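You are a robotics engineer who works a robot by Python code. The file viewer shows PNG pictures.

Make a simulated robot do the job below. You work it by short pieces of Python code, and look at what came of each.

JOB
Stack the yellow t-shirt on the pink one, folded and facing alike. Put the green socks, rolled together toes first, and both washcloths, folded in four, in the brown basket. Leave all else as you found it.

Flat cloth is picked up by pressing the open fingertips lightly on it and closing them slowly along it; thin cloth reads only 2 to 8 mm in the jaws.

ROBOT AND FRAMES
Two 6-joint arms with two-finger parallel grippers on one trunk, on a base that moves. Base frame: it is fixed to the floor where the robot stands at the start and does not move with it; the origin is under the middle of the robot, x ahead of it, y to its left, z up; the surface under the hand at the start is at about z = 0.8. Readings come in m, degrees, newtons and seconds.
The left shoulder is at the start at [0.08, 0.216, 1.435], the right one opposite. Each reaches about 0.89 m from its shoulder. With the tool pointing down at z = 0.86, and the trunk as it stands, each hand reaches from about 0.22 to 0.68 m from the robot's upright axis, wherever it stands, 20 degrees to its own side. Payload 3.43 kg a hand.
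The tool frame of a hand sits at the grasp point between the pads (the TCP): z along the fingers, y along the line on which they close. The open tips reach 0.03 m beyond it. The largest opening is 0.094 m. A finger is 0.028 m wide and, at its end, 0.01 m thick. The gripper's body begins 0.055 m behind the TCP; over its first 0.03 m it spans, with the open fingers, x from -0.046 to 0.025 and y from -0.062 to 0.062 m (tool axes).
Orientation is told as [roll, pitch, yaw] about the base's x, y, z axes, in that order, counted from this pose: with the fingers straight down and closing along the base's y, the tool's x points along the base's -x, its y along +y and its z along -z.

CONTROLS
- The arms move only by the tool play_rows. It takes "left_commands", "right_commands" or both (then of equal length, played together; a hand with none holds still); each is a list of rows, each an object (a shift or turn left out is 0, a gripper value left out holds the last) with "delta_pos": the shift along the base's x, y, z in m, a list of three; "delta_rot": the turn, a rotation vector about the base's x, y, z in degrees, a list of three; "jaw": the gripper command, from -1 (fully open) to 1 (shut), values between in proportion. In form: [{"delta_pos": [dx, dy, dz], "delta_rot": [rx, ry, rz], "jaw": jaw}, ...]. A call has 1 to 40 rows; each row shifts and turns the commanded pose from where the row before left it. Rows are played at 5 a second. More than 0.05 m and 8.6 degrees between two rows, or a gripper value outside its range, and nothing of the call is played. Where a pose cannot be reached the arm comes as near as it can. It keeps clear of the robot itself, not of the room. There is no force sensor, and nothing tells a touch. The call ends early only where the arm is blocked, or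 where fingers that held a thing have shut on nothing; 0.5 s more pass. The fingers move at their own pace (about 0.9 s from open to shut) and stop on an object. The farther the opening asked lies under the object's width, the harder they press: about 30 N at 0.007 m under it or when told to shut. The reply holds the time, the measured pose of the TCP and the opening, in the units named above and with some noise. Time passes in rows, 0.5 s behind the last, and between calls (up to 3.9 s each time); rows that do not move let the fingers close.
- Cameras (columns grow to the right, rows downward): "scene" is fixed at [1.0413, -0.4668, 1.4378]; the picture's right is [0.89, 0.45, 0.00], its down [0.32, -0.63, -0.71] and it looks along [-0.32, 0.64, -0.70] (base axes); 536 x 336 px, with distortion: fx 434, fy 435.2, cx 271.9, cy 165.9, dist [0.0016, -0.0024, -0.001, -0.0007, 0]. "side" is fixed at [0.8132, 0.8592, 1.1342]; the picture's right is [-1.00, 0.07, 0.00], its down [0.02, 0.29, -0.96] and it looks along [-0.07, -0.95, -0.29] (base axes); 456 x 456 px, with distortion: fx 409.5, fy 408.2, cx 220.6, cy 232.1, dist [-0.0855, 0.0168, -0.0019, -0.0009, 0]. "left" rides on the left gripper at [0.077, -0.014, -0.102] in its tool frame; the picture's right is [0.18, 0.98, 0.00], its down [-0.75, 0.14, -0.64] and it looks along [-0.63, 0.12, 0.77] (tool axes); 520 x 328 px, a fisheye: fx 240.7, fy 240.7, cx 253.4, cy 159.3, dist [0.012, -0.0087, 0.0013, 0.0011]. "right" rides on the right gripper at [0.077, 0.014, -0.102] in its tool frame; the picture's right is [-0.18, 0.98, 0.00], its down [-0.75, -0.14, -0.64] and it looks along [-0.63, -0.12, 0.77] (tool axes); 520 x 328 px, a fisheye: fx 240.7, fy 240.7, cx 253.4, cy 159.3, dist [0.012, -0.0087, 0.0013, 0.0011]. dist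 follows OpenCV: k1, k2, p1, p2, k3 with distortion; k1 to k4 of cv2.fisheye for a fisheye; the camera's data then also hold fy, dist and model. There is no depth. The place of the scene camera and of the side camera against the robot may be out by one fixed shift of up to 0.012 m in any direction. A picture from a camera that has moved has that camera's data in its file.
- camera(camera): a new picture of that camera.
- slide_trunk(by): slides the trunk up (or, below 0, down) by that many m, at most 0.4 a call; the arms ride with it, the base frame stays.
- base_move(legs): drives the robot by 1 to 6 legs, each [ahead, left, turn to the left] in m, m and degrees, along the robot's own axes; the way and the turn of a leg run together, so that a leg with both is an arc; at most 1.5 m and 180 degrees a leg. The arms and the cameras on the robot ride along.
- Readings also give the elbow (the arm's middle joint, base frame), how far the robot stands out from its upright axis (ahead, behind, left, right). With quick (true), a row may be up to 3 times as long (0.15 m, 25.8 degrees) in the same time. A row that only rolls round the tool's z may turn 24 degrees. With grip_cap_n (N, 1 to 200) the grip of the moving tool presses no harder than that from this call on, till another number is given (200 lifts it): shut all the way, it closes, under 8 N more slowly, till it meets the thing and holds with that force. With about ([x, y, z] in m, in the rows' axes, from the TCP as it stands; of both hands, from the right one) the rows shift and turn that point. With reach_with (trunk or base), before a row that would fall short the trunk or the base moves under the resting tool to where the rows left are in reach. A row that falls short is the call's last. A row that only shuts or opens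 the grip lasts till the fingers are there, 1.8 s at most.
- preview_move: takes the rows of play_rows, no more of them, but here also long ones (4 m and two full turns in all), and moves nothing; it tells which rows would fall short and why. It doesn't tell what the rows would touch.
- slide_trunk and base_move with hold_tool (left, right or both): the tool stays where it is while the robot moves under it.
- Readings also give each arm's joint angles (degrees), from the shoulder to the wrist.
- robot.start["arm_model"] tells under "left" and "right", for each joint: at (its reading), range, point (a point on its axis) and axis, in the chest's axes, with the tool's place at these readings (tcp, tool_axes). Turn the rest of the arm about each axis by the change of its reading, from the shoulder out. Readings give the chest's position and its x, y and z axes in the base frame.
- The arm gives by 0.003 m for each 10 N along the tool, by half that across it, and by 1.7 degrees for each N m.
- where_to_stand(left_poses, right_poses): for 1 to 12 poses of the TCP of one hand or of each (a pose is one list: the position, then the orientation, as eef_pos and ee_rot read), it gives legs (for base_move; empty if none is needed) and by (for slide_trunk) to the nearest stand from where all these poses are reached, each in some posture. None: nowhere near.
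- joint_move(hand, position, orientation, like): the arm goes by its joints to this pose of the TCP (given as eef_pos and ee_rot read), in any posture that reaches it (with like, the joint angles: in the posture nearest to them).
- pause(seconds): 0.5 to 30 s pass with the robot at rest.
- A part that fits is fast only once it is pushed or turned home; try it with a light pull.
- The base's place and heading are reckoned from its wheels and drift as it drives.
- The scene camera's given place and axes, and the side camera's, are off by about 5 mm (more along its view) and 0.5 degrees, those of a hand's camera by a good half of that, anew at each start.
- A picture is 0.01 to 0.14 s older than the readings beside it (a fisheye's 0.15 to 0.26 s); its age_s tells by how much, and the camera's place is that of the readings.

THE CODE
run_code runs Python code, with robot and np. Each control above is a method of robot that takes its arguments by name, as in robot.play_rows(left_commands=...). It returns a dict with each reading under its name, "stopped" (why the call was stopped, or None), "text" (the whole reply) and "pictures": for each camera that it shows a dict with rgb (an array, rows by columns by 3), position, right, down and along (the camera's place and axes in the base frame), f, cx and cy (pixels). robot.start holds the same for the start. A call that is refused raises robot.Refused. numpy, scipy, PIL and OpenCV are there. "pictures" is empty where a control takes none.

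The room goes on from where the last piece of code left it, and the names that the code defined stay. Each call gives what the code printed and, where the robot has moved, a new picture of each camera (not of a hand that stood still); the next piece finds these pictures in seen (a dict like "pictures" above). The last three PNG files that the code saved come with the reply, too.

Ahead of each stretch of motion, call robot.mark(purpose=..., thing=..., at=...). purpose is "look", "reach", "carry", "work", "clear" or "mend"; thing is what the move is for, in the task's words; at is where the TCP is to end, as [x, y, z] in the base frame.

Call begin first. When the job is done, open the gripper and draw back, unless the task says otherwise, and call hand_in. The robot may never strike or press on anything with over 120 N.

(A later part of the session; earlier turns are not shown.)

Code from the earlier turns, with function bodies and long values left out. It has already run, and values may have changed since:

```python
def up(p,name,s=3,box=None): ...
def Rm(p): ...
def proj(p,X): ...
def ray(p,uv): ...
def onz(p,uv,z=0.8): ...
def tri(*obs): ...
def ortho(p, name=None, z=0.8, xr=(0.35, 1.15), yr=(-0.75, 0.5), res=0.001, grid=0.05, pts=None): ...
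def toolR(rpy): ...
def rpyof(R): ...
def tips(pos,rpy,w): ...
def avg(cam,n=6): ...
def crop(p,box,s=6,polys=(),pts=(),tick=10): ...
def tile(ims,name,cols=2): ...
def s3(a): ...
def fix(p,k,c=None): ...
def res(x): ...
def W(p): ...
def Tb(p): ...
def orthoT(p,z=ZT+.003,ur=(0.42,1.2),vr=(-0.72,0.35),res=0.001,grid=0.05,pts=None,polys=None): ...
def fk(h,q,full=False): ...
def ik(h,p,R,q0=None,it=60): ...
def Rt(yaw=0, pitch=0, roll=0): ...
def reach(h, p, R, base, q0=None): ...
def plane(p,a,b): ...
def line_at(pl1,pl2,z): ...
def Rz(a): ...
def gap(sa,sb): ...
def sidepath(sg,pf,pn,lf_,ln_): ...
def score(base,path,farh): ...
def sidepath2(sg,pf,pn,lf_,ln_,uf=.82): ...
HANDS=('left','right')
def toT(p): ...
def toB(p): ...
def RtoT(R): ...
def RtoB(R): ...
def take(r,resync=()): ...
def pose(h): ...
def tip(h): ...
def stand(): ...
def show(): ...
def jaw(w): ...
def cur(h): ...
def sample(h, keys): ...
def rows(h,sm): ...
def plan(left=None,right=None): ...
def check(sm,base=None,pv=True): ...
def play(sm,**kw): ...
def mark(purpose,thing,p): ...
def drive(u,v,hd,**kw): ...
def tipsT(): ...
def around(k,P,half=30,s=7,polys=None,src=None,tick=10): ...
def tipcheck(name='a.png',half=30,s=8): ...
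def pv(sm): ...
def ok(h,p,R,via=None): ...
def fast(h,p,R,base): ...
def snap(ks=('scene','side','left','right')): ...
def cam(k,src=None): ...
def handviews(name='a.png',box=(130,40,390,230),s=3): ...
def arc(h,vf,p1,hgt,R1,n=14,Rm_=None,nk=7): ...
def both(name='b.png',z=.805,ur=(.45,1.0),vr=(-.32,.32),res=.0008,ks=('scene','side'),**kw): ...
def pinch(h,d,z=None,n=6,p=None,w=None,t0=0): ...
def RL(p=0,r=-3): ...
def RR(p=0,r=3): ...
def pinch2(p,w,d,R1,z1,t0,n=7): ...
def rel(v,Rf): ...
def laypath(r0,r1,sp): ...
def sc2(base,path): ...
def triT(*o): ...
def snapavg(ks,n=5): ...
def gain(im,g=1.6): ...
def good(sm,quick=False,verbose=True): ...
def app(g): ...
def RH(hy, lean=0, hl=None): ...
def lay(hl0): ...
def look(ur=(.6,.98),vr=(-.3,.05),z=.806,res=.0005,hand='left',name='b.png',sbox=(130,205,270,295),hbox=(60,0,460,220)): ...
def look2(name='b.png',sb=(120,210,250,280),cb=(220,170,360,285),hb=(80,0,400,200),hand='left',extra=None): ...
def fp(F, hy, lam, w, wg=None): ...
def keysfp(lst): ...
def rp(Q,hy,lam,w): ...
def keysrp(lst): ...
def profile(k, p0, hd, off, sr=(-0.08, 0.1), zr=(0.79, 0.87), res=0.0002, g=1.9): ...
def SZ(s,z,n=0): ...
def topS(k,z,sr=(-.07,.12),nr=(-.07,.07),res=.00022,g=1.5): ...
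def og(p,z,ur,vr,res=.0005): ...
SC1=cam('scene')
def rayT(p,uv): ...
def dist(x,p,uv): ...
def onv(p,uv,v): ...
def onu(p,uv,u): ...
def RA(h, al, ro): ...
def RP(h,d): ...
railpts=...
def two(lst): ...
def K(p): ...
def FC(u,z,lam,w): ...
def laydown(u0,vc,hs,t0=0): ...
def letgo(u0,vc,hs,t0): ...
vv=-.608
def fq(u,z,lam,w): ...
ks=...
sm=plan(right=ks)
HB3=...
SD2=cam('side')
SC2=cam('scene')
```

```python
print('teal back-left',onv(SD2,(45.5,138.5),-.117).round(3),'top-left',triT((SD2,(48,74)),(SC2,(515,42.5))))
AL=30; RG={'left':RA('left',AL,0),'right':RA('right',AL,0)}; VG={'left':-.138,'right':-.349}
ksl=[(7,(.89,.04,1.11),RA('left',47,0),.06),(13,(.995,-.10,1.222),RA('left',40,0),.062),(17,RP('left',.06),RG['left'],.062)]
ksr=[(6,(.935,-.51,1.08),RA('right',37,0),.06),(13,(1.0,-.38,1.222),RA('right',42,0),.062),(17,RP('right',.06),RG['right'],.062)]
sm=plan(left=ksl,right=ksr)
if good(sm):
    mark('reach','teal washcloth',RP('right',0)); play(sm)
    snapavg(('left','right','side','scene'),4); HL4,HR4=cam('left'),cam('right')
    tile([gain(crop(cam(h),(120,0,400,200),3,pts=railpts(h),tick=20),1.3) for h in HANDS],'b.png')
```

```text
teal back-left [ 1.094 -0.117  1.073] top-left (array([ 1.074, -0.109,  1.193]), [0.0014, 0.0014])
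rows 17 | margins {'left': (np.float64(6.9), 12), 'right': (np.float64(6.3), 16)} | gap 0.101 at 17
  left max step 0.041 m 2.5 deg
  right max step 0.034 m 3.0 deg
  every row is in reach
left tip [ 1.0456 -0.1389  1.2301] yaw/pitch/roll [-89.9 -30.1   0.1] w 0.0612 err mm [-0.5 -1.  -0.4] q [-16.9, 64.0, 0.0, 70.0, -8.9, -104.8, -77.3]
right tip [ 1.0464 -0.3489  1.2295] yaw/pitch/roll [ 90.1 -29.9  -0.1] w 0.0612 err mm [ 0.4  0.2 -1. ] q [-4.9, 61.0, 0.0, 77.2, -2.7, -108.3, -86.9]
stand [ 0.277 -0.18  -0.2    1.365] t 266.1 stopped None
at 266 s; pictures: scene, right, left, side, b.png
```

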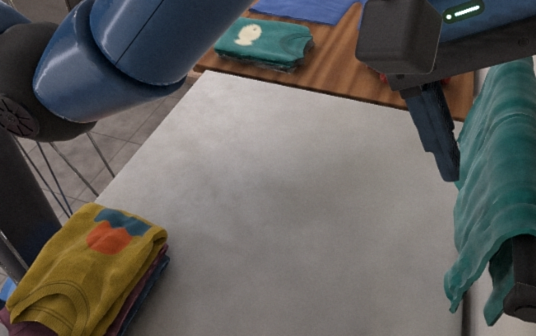

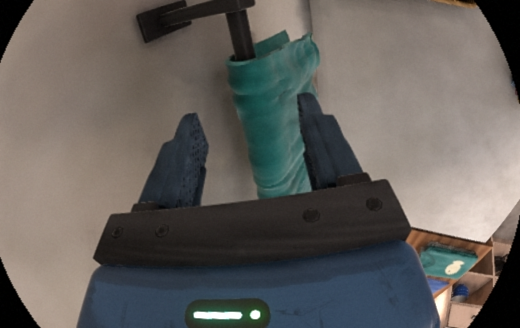

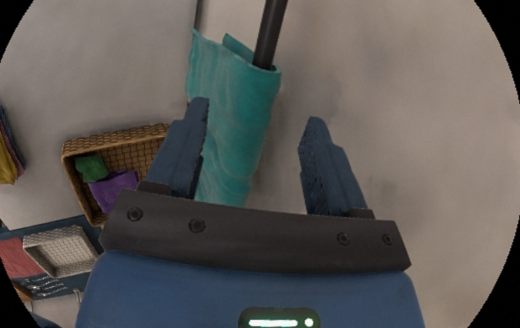

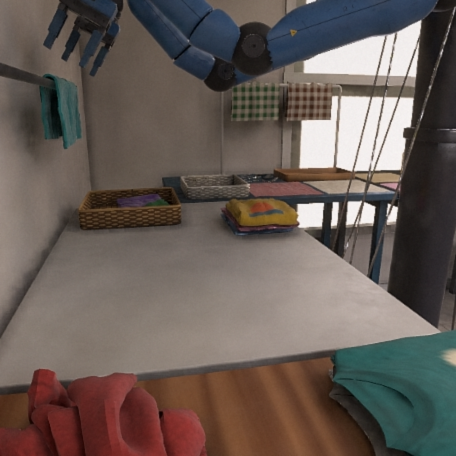

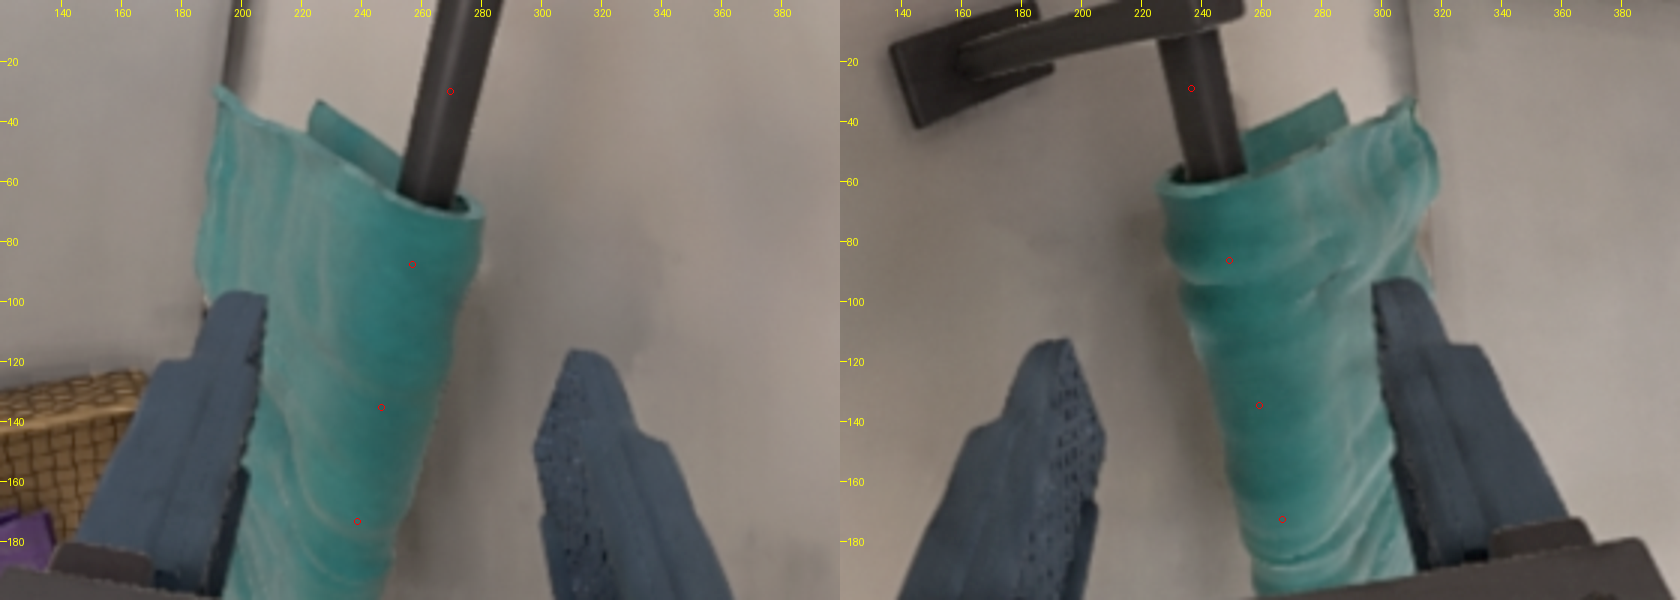

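```python
print('front-left',triT((HL4,(192,29)),(SD2,(65,148))),'back-left',triT((HL4,(225.5,33)),(SD2,(45.5,138.5))))
print('front-right',triT((HR4,(310,33)),(SC1,(452,311)),(SD2,(80.5,137))),'back-right',triT((HR4,(285,30)),(SC1,(489,325))))
print('top right',triT((HR4,(237,63)),(SC1,(523,231))),'top left',triT((HL4,(272,71)),(SD2,(48,74))))
```

```text
front-left (array([ 1.057, -0.115,  1.053]), [0.0013, 0.0013]) back-left (array([ 1.092, -0.115,  1.073]), [0.0016, 0.0016])
front-right (array([ 1.059, -0.367,  1.059]), [0.0008, 0.0009, 0.0003]) back-right (array([ 1.088, -0.373,  1.066]), [0.0008, 0.0008])
top right (array([ 1.067, -0.378,  1.198]), [0.0016, 0.0016]) top left (array([ 1.076, -0.116,  1.194]), [0.0007, 0.0007])
at 266 s; pictures: none, as the robot has not moved
```

```python
RG={'left':RA('left',30,0),'right':RA('right',25,0)}; VG={'left':-.137,'right':-.355}
KK={h:[(5,RP(h,-.005),RG[h],.060),(9,None,None,.024),(11,None,None,.016),(12,RP(h,-.004),None,0),(16,RP(h,.005),None,0),(21,RP(h,.014),None,0),(24,RP(h,.028),None,0)] for h in HANDS}
sm=plan(**KK)
if good(sm):
    play(sm,grip_cap_n=10)
    snapavg(('left','right','side','scene'),3)
    tile([gain(crop(cam(h),(120,0,400,200),3,tick=20),1.3) for h in HANDS],'b.png')
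```

```text
rows 24 | margins {'left': (np.float64(13.3), 1), 'right': (np.float64(9.4), 1)} | gap 0.103 at 1
  left max step 0.020 m 0.0 deg
  right max step 0.020 m 1.0 deg
  every row is in reach
left tip [ 1.0616 -0.1381  1.202 ] yaw/pitch/roll [-89.9 -30.    0.1] w 0.0061 err mm [-0.4 -1.2 -0.8] q [-16.4, 63.4, 0.0, 65.4, -8.4, -99.6, -76.9]
right tip [ 1.064  -0.3544  1.2032] yaw/pitch/roll [ 90.  -24.7  -0.1] w 0.0065 err mm [-0.   0.6 -0.7] q [-4.0, 64.4, 0.0, 65.4, -1.8, -105.2, -87.0]
stand [ 0.277 -0.18  -0.2    1.365] t 275.2 stopped None
at 276 s; pictures: scene, right, left, side, b.png
```

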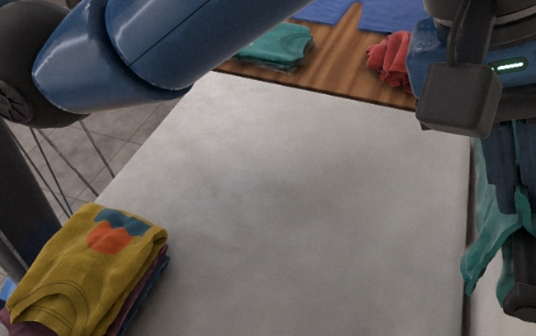

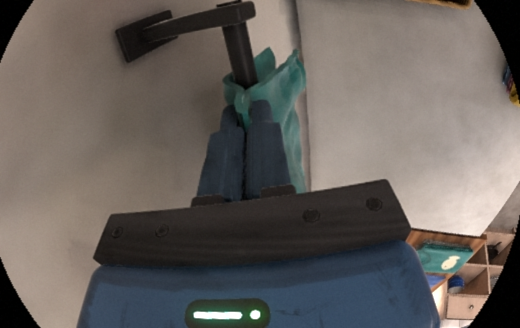

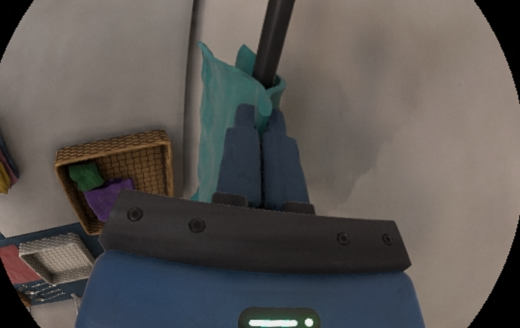

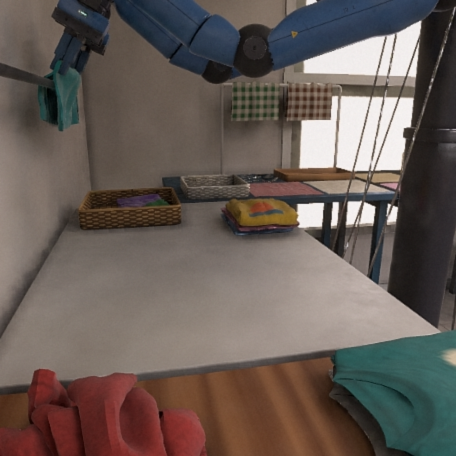

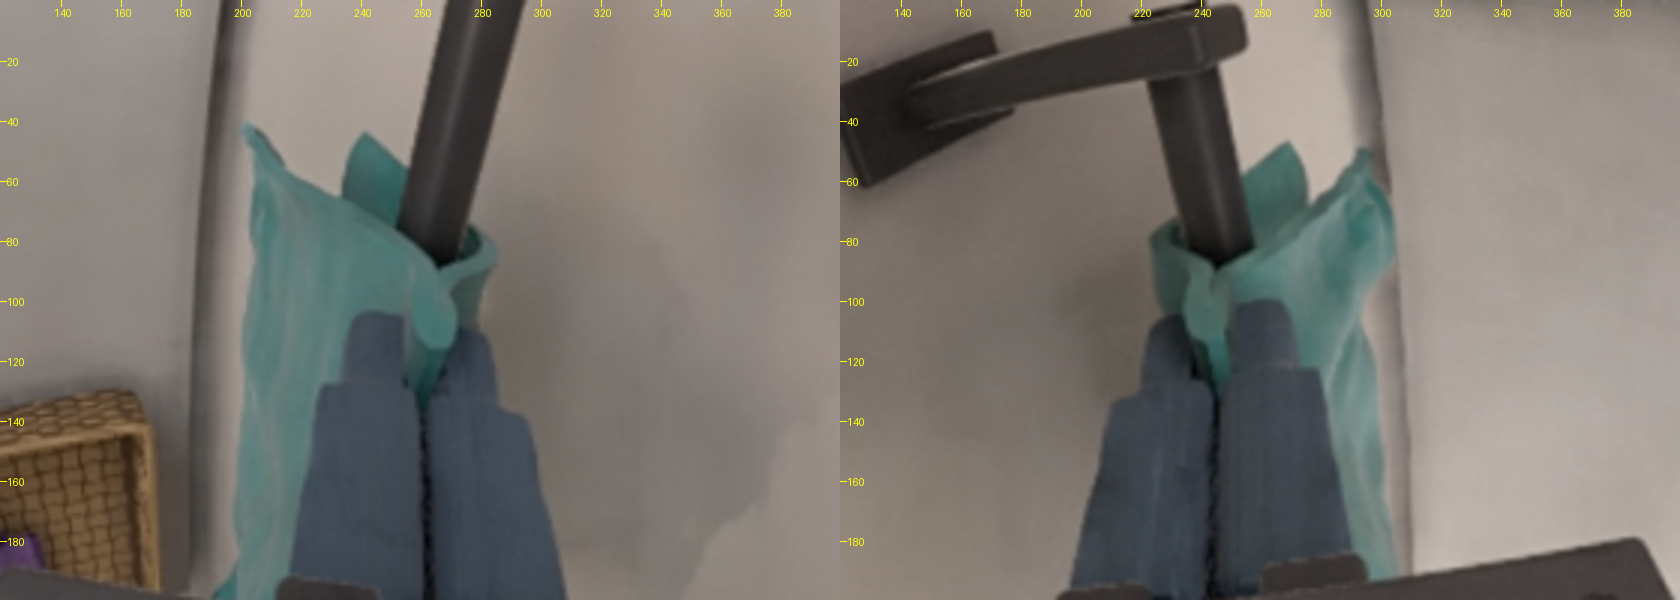

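```python
L=[(5,1.044,-.246,1.262,.1105,41,0,0,0),(9,1.007,-.242,1.305,.113,52,0,0,0),(12,.968,-.232,1.278,.115,57,0,0,0),(19,.982,-.19,1.08,.116,40,0,0,0),(24,1.005,-.17,.95,.116,25,0,0,0)]
KK=two(L); sm=plan(**KK)
if good(sm):
    mark('carry','teal washcloth',(.872,-.286,.815)); play(sm,grip_cap_n=200)
    snapavg(('left','right','side','scene'),3)
    tile([gain(crop(cam('side'),(40,120,200,290),4),1.3),gain(crop(cam('scene'),(260,90,480,320),3,tick=20),1.3)]+[gain(crop(cam(h),(120,0,400,200),3,tick=20),1.3) for h in HANDS],'b.png')
```

```text
rows 24 | margins {'left': (np.float64(12.4), 10), 'right': (np.float64(9.6), 8)} | gap 0.109 at 1
  left max step 0.033 m 3.0 deg
  right max step 0.033 m 3.2 deg
  every row is in reach
left tip [ 1.0043 -0.0553  0.9481] yaw/pitch/roll [-89.8 -25.3  -0.1] w 0.0051 err mm [-0.8 -1.2 -2. ] q [-9.3, 35.6, 0.0, 73.6, -3.9, -84.1, -80.8]
right tip [ 1.0047 -0.2844  0.9483] yaw/pitch/roll [ 90.3 -25.2  -0.2] w 0.0051 err mm [-0.4  1.6 -1.8] q [-11.6, 36.5, 0.0, 71.9, -5.0, -83.7, -79.4]
stand [ 0.278 -0.18  -0.2    1.365] t 281.0 stopped None
at 281 s; pictures: scene, right, left, side, b.png
```

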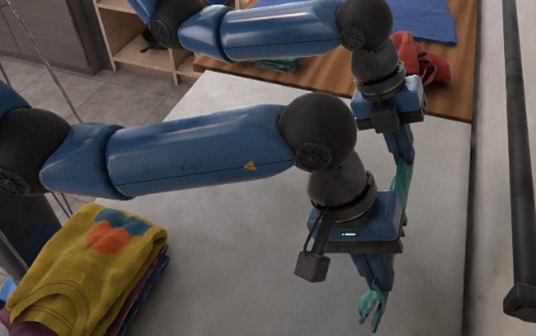

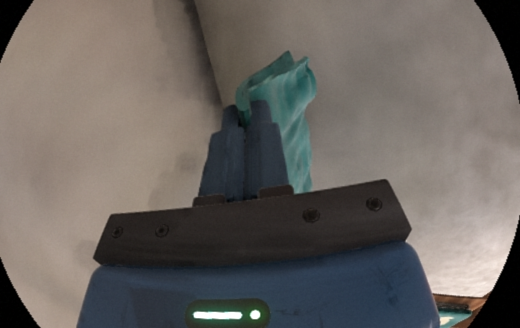

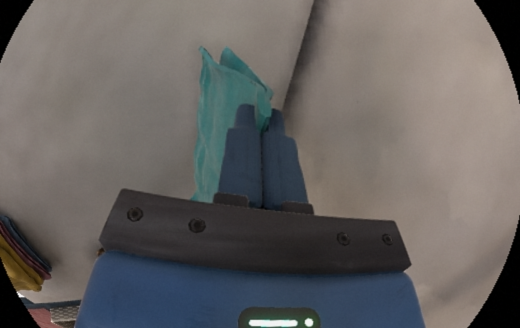

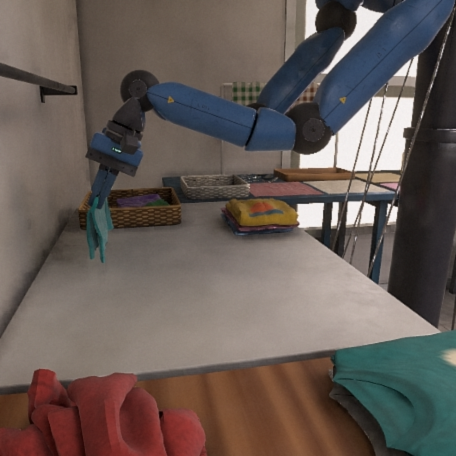

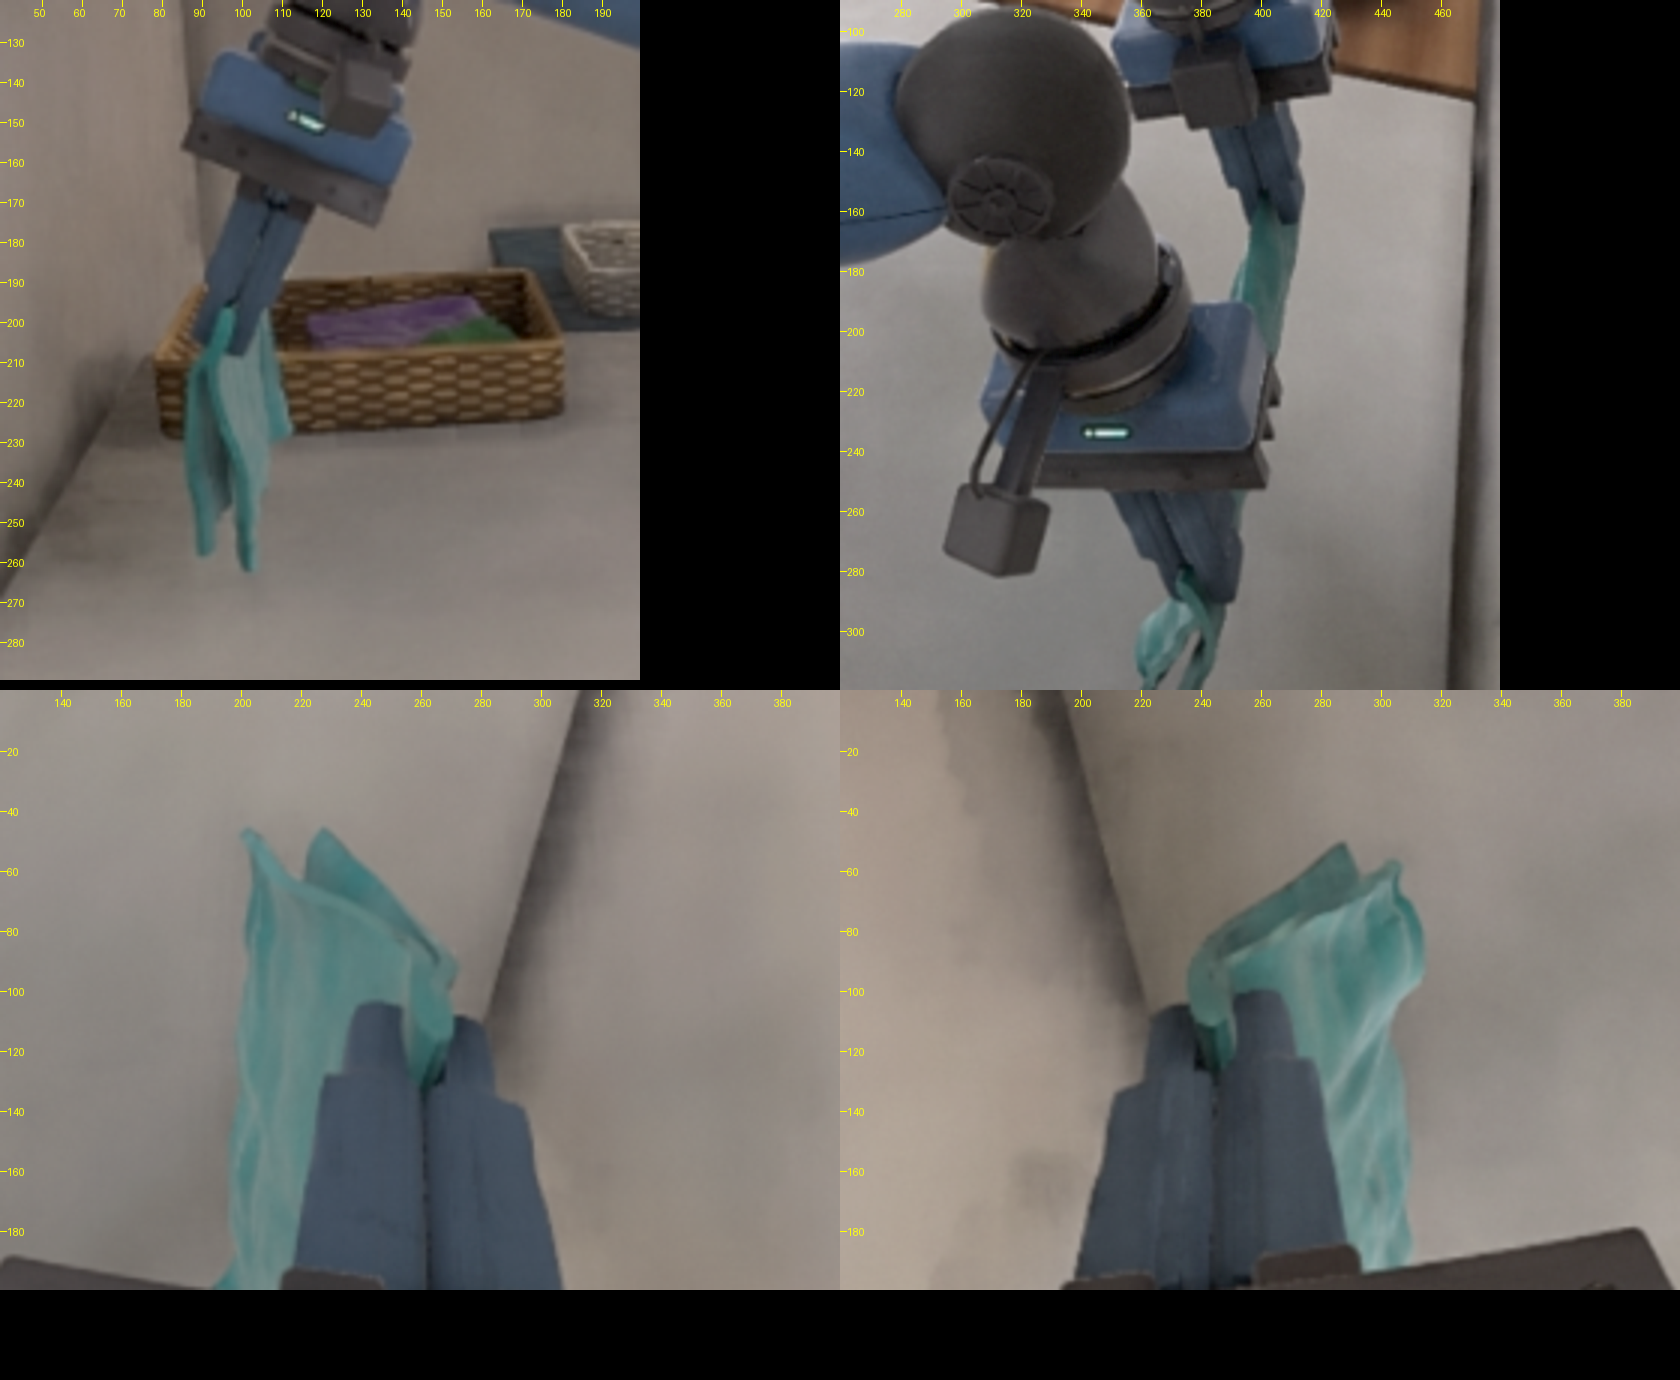

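```python
U0,VC=1.003,-.17
L=laydown(U0,VC,.1165); a,b=FC(U0-.145,.805,43,.006); L[-1]=(13,a,VC,b,.1165,43,0,0,0)
sm=plan(**two(L))
if good(sm):
    mark('work','teal washcloth',(a,VC-.116,b)); play(sm)
    snapavg(('side','scene','left','right'),3)
    tile([gain(orthoT(cam(k),z=.808,ur=(.76,1.08),vr=(-.37,.03),res=.0005),1.4) for k in('scene','side')]+[gain(crop(cam(h),(120,20,400,220),3,tick=20),1.3) for h in HANDS],'b.png')
```

```text
rows 13 | margins {'left': (np.float64(33.1), 1), 'right': (np.float64(33.6), 1)} | gap 0.123 at 1
  left max step 0.020 m 2.0 deg
  right max step 0.020 m 2.0 deg
  every row is in reach
left tip [ 0.8662 -0.0549  0.8133] yaw/pitch/roll [-90.3 -42.9  -0.4] w 0.0051 err mm [-1.2 -1.2 -0.5] q [-14.2, 0.7, 0.0, 92.8, -12.0, -52.0, -72.0]
right tip [ 0.8661 -0.2851  0.8138] yaw/pitch/roll [ 90.5 -42.7   0.2] w 0.0051 err mm [-1.3  1.4 -0. ] q [-17.5, 1.8, 0.0, 91.7, -14.5, -53.0, -68.6]
stand [ 0.277 -0.18  -0.2    1.365] t 284.6 stopped None
at 285 s; pictures: scene, right, left, side, b.png
```

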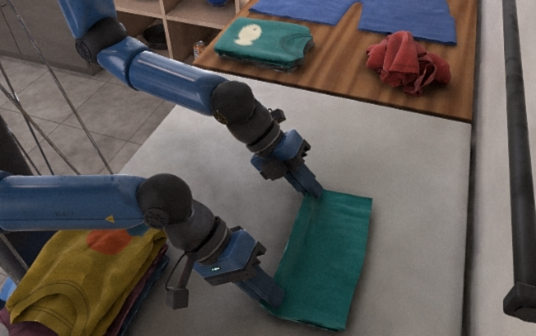

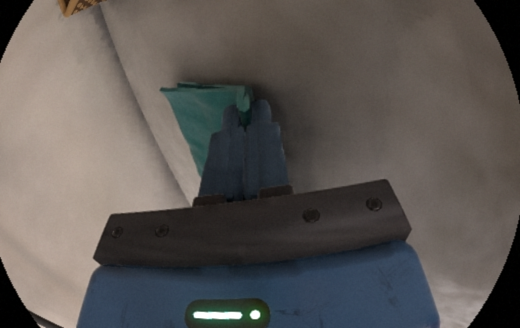

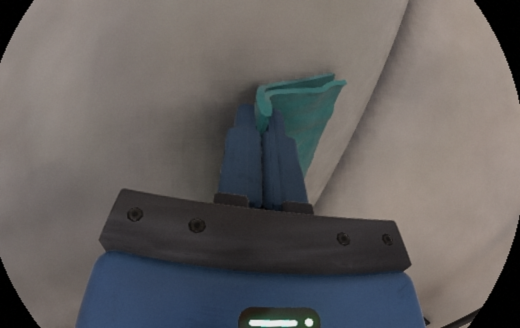

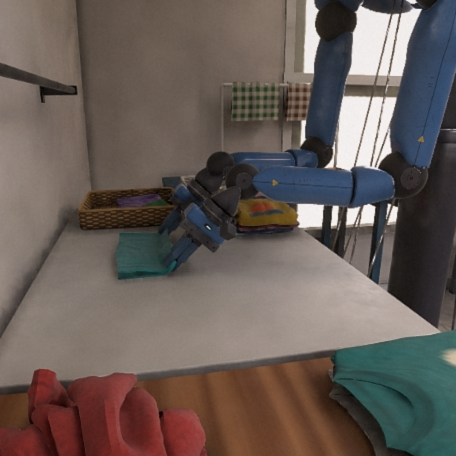

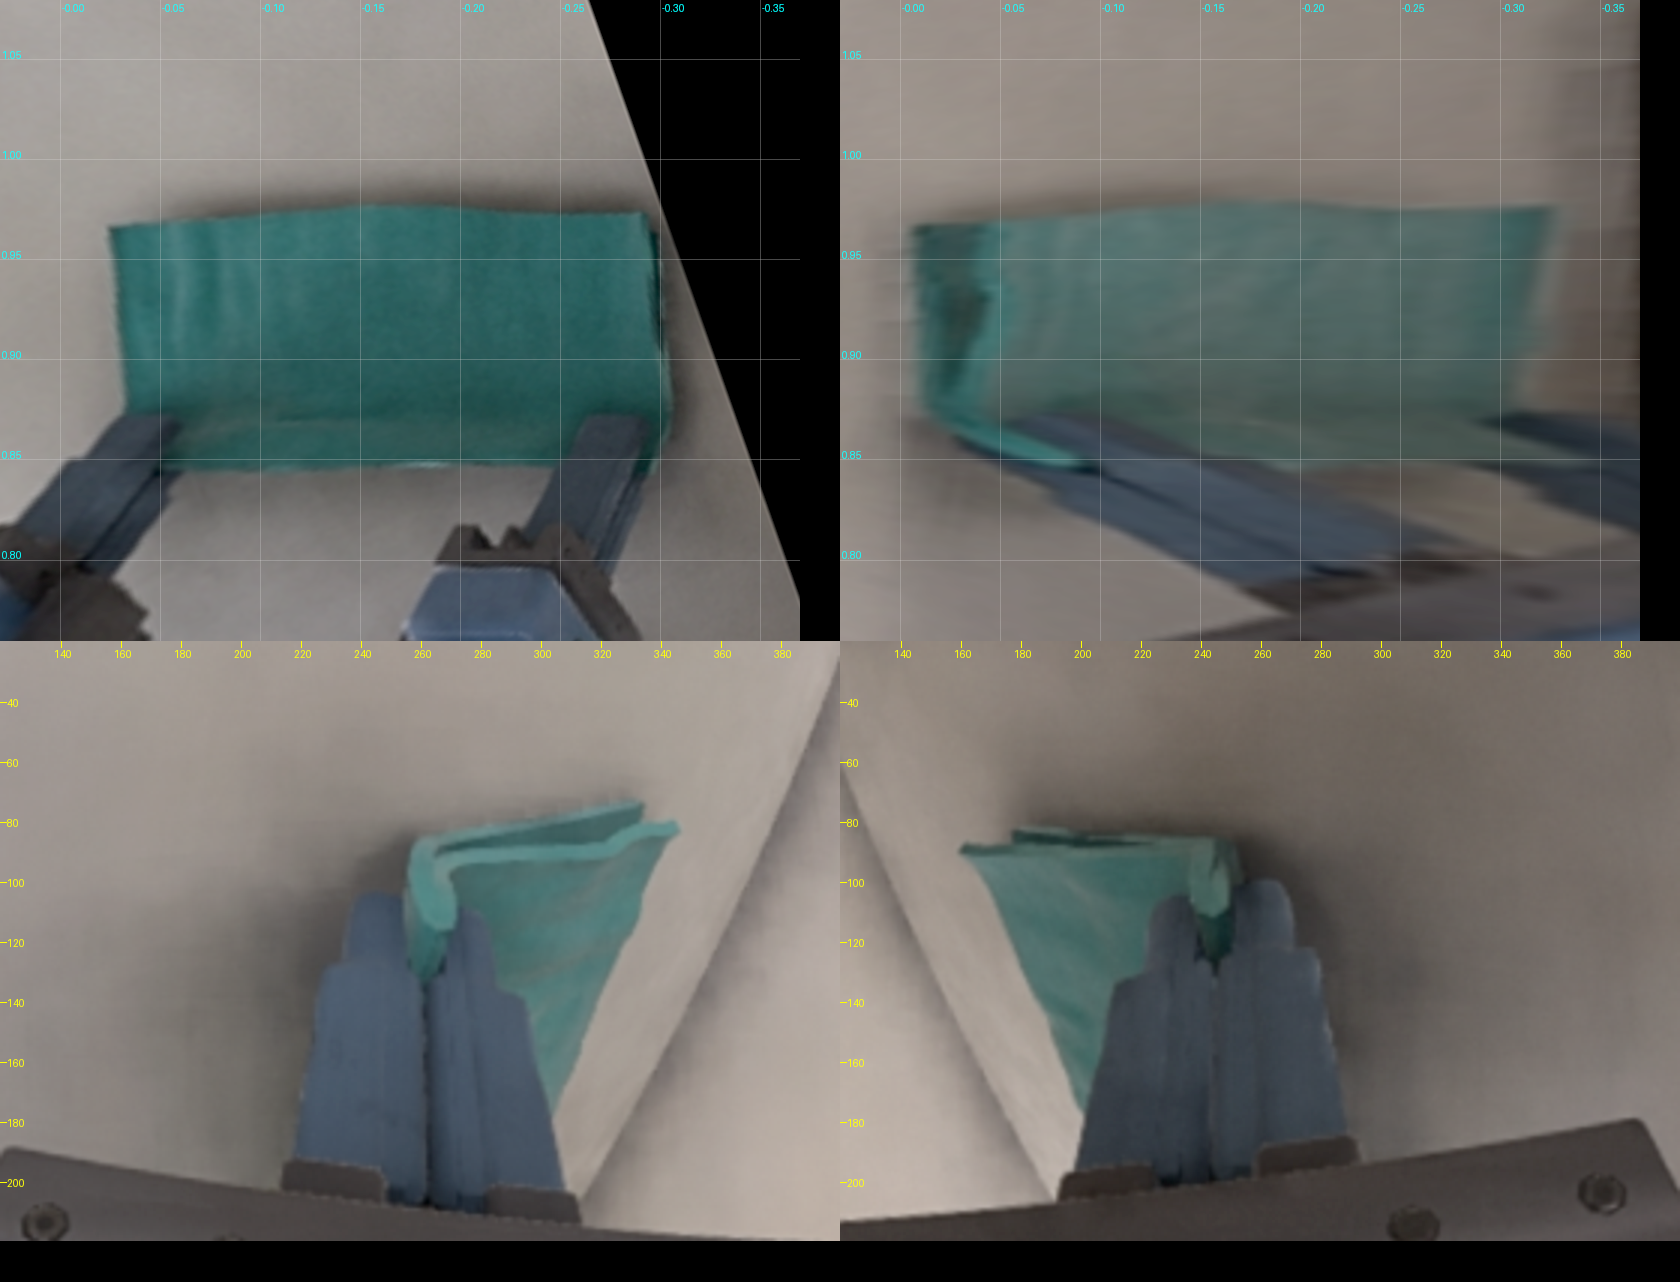

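```python
KK=two(letgo(U0-.002,VC,.1165,0))
KK['left']+=[(11,(.815,-.005,.895),RA('left',34,0),.06),(19,(.76,.12,.97),RA('left',38,0),.094)]
KK['right']+=[(11,(.848,-.265,.885),Rt(66,-24,2),.05),(18,(.895,-.18,.905),Rt(18,-15,1),.05),(21,(.903,-.167,.882),Rt(0,-13,0),.05)]
sm=plan(**KK)
if good(sm):
    mark('clear','teal washcloth',KK['right'][2][1]); play({h:sm[h][:7] for h in sm})
    mark('reach','teal washcloth',(.91,-.167,.806)); play({h:sm[h][7:] for h in sm})
    snapavg(('side','scene','right','left'),3)
    tile([gain(orthoT(cam(k),z=.811,ur=(.76,1.08),vr=(-.37,.03),res=.0005),1.4) for k in('scene','side','right','left')],'b.png')
```

```text
rows 21 | margins {'left': (np.float64(14.4), 19), 'right': (np.float64(21.0), 18)} | gap 0.123 at 1
  left max step 0.025 m 3.0 deg
  right max step 0.019 m 6.9 deg
  every row is in reach
left tip [ 0.8263 -0.0545  0.8313] yaw/pitch/roll [-90.  -36.2  -0.1] w 0.034 err mm [-0.7 -1.  -0.6] q [-15.1, -2.2, 0.0, 102.3, -9.8, -65.2, -73.4]
right tip [ 0.8262 -0.2862  0.8315] yaw/pitch/roll [ 90.  -35.7  -0.4] w 0.034 err mm [-0.5  0.5 -0.2] q [-18.6, -0.8, 0.0, 101.1, -12.0, -66.6, -70.2]
stand [ 0.277 -0.18  -0.2    1.365] t 286.7 stopped None
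left tip [0.7588 0.1191 0.9695] yaw/pitch/roll [-90. -38.   0.] w 0.0938 err mm [-1.2 -0.9 -0.5] q [18.1, -7.4, 0.0, 132.8, 11.0, -88.7, -104.6]
right tip [ 0.9024 -0.1666  0.8811] yaw/pitch/roll [  0.4 -12.8   0.4] w 0.0496 err mm [-0.5  0.2 -0.8] q [-24.8, 32.5, 0.0, 69.8, -5.0, -90.4, 23.8]
stand [ 0.277 -0.18  -0.2    1.365] t 290.1 stopped None
at 290 s; pictures: scene, right, left, side, b.png
```

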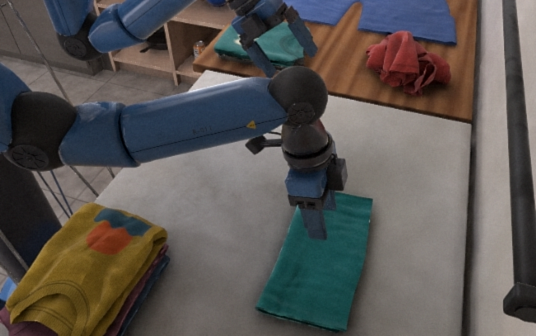

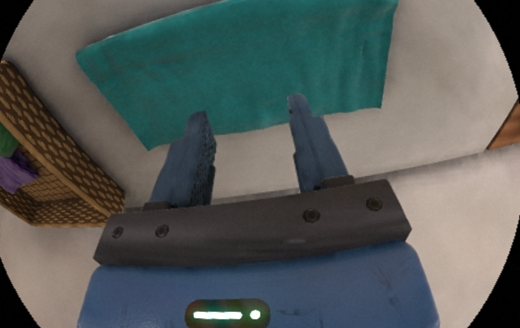

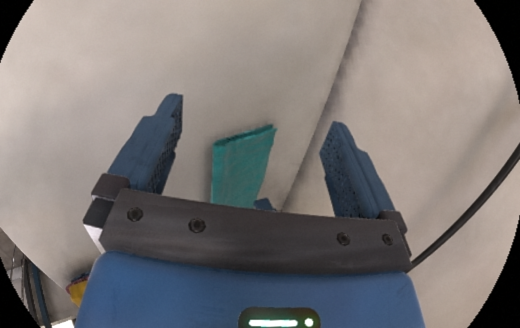

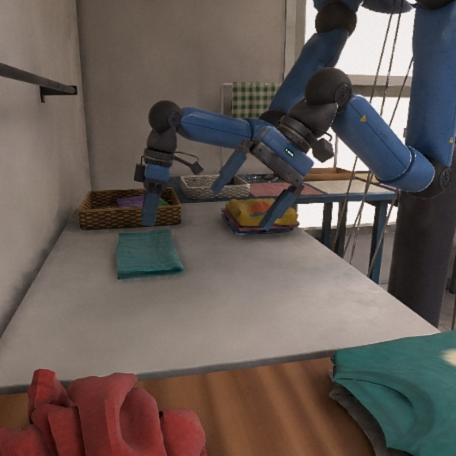

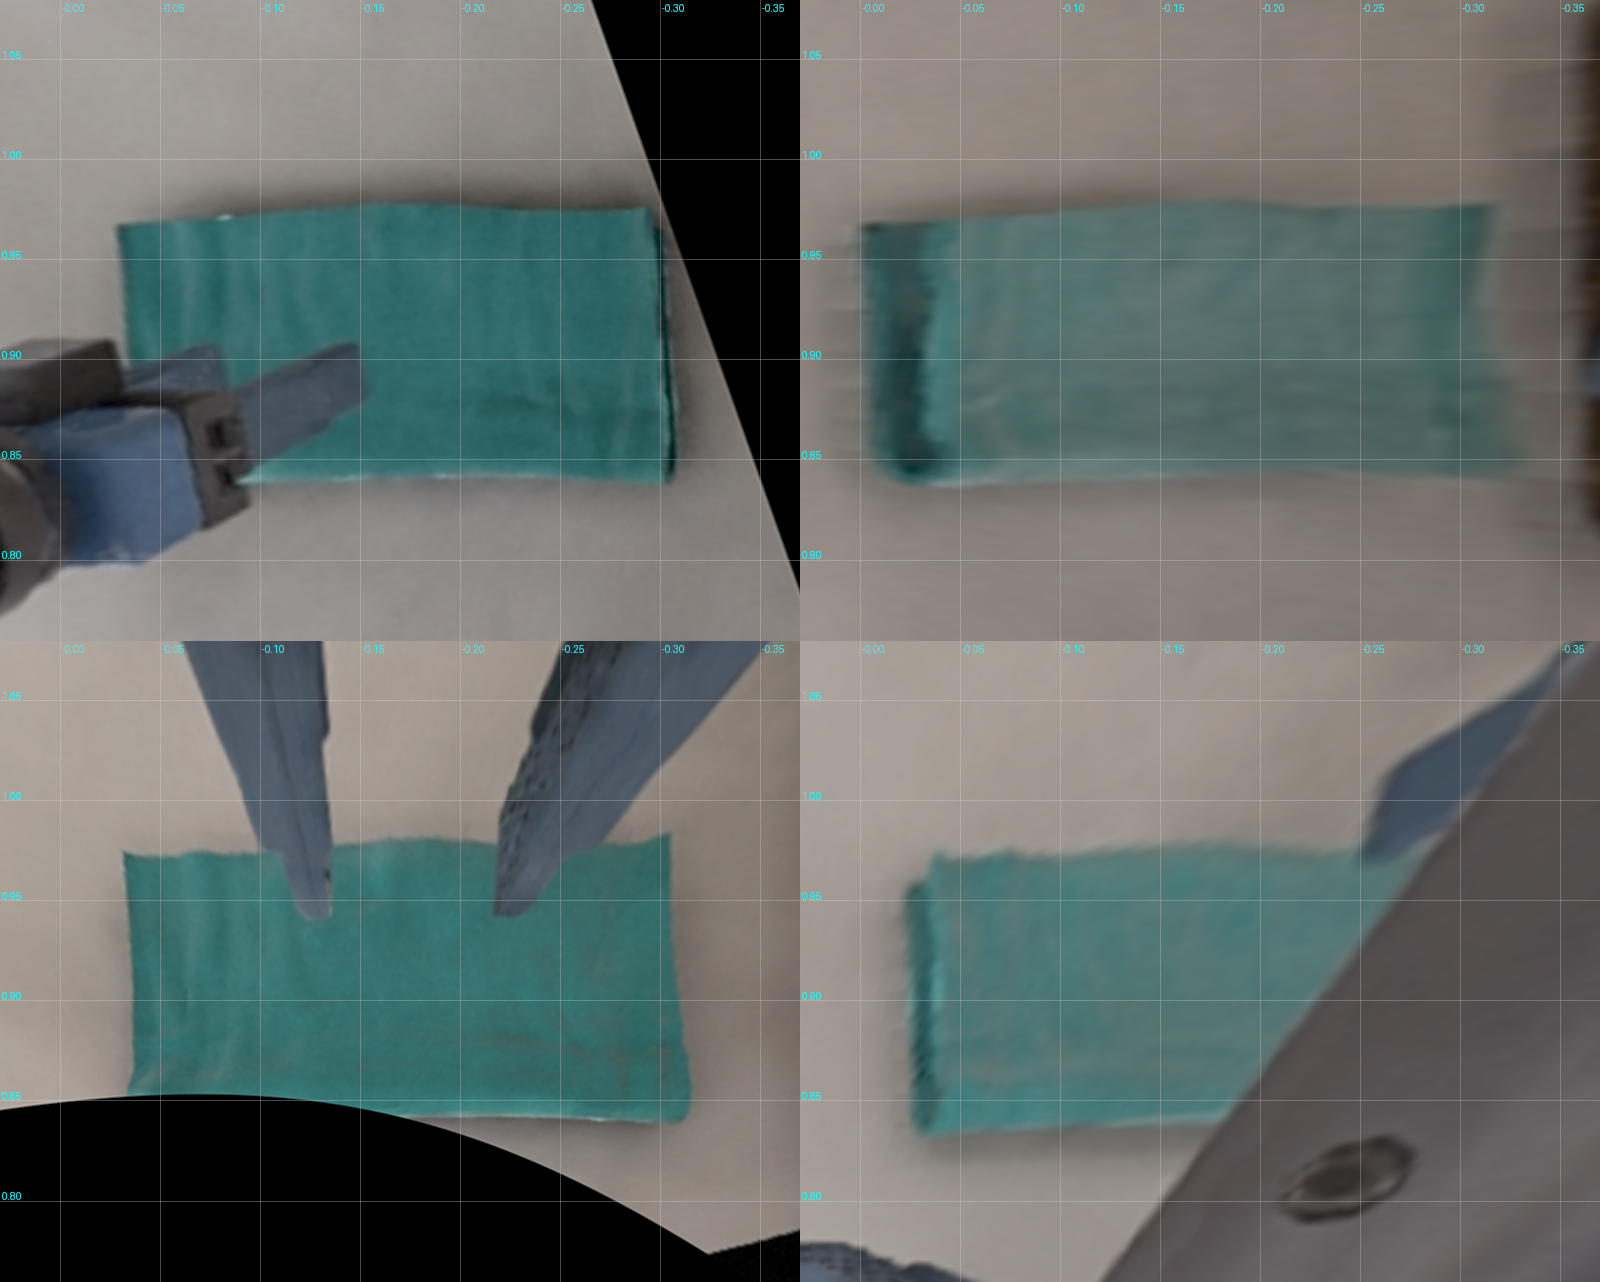

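```python
c=np.array([.910,-.167,.8058]); Rg=Rt(1,-11,0)
ks=[(3,c+[-.003,0,.033],Rt(1,-12,0),.05),(6,c,Rg,.05),(7,c,Rg,.05),(15,c+[0,0,.001],Rg,0),(17,None,None,0)]
sm=plan(right=ks)
if good(sm):
    play(sm)
    snapavg(('side','scene','right','left'),3)
    tile([gain(crop(cam('side'),(100,190,230,300),6),1.3),gain(crop(cam('scene'),(240,180,400,336),4,tick=20),1.3),gain(crop(cam('right'),(60,0,460,220),2,tick=20),1.3),gain(crop(cam('left'),(160,90,320,220),4,tick=20),1.3)],'b.png')
```

```text
rows 17 | margins {'right': (np.float64(17.9), 6)} | gap 0.220 at 2
  right max step 0.016 m 0.5 deg
  every row is in reach
left tip [0.7585 0.1189 0.9698] yaw/pitch/roll [-90.  -38.1   0. ] w 0.0938 err mm [-1.5 -1.1 -0.2] q [18.1, -7.4, 0.0, 132.8, 11.0, -88.7, -104.6]
right tip [ 0.9108 -0.1663  0.8089] yaw/pitch/roll [  1.1 -11.    0.1] w 0.0092 err mm [0.8 0.7 2.1] q [-24.3, 36.3, 0.0, 50.3, -4.5, -76.6, 23.7]
stand [ 0.276 -0.18  -0.2    1.365] t 295.5 stopped None
at 296 s; pictures: scene, right, side, b.png
```

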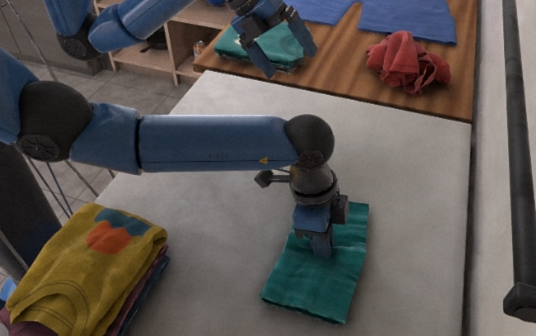

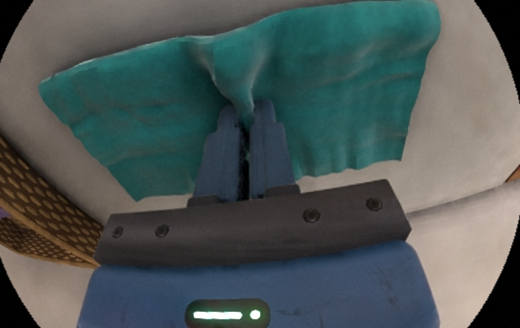

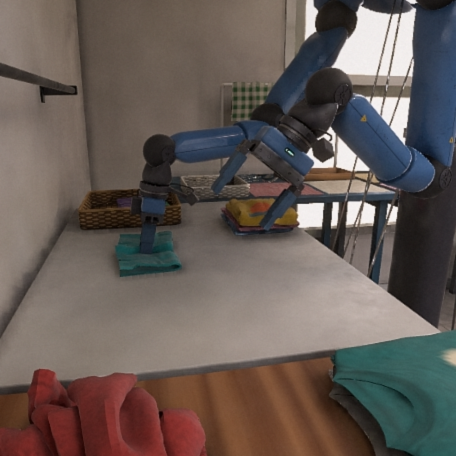

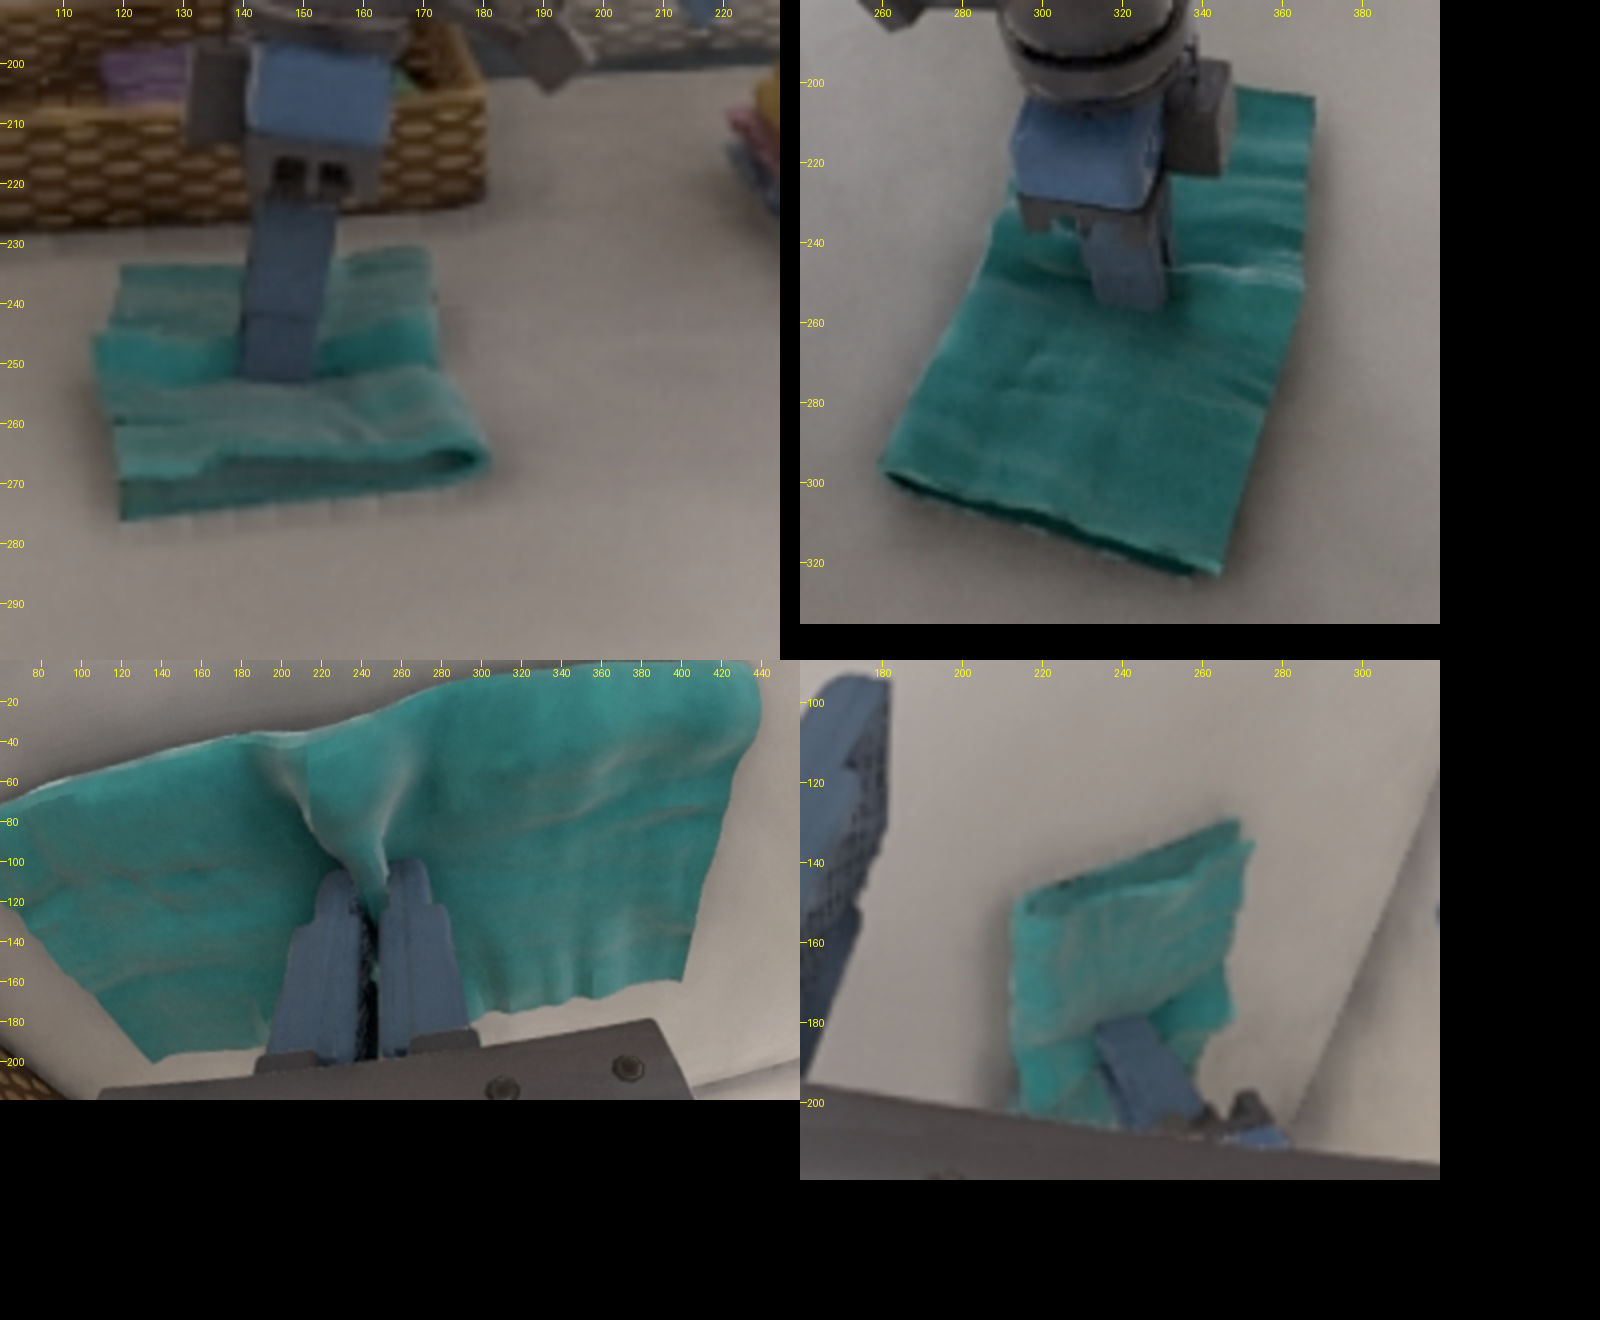

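```python
ks=[(3,c+[0,0,.03],Rt(1,-11,0),None),(8,c+[.004,-.004,.112],Rt(1,-11,2),None),(11,(.94,-.20,.958),Rt(0,-12,8),None),(15,(.99,-.28,.958),Rt(0,-13,15),None)]
sm=plan(right=ks)
if good(sm):
    mark('carry','teal washcloth',(.998,-.555,.84)); play(sm)
    snapavg(('side','scene','right','left'),3)
    tile([gain(crop(cam('side'),(60,130,200,270),5),1.3),gain(crop(cam('scene'),(290,190,450,336),4,tick=20),1.3),gain(crop(cam('right'),(20,0,420,220),2,tick=20),1.3),gain(crop(cam('left'),(200,110,360,240),4,tick=20),1.3)],'b.png')
```

```text
rows 15 | margins {'right': (np.float64(16.7), 10)} | gap 0.223 at 2
  right max step 0.029 m 2.1 deg
  every row is in reach
left tip [0.759  0.1193 0.9694] yaw/pitch/roll [-90. -38.   0.] w 0.0938 err mm [-1.  -0.7 -0.6] q [18.1, -7.4, 0.0, 132.8, 11.0, -88.7, -104.6]
right tip [ 0.99   -0.2793  0.9574] yaw/pitch/roll [  0.5 -12.9  15. ] w 0.0088 err mm [ 0.   0.7 -0.6] q [-5.7, 41.9, 0.0, 65.3, 13.3, -92.4, 9.1]
stand [ 0.277 -0.18  -0.2    1.365] t 299.1 stopped None
at 299 s; pictures: scene, right, side, b.png
```

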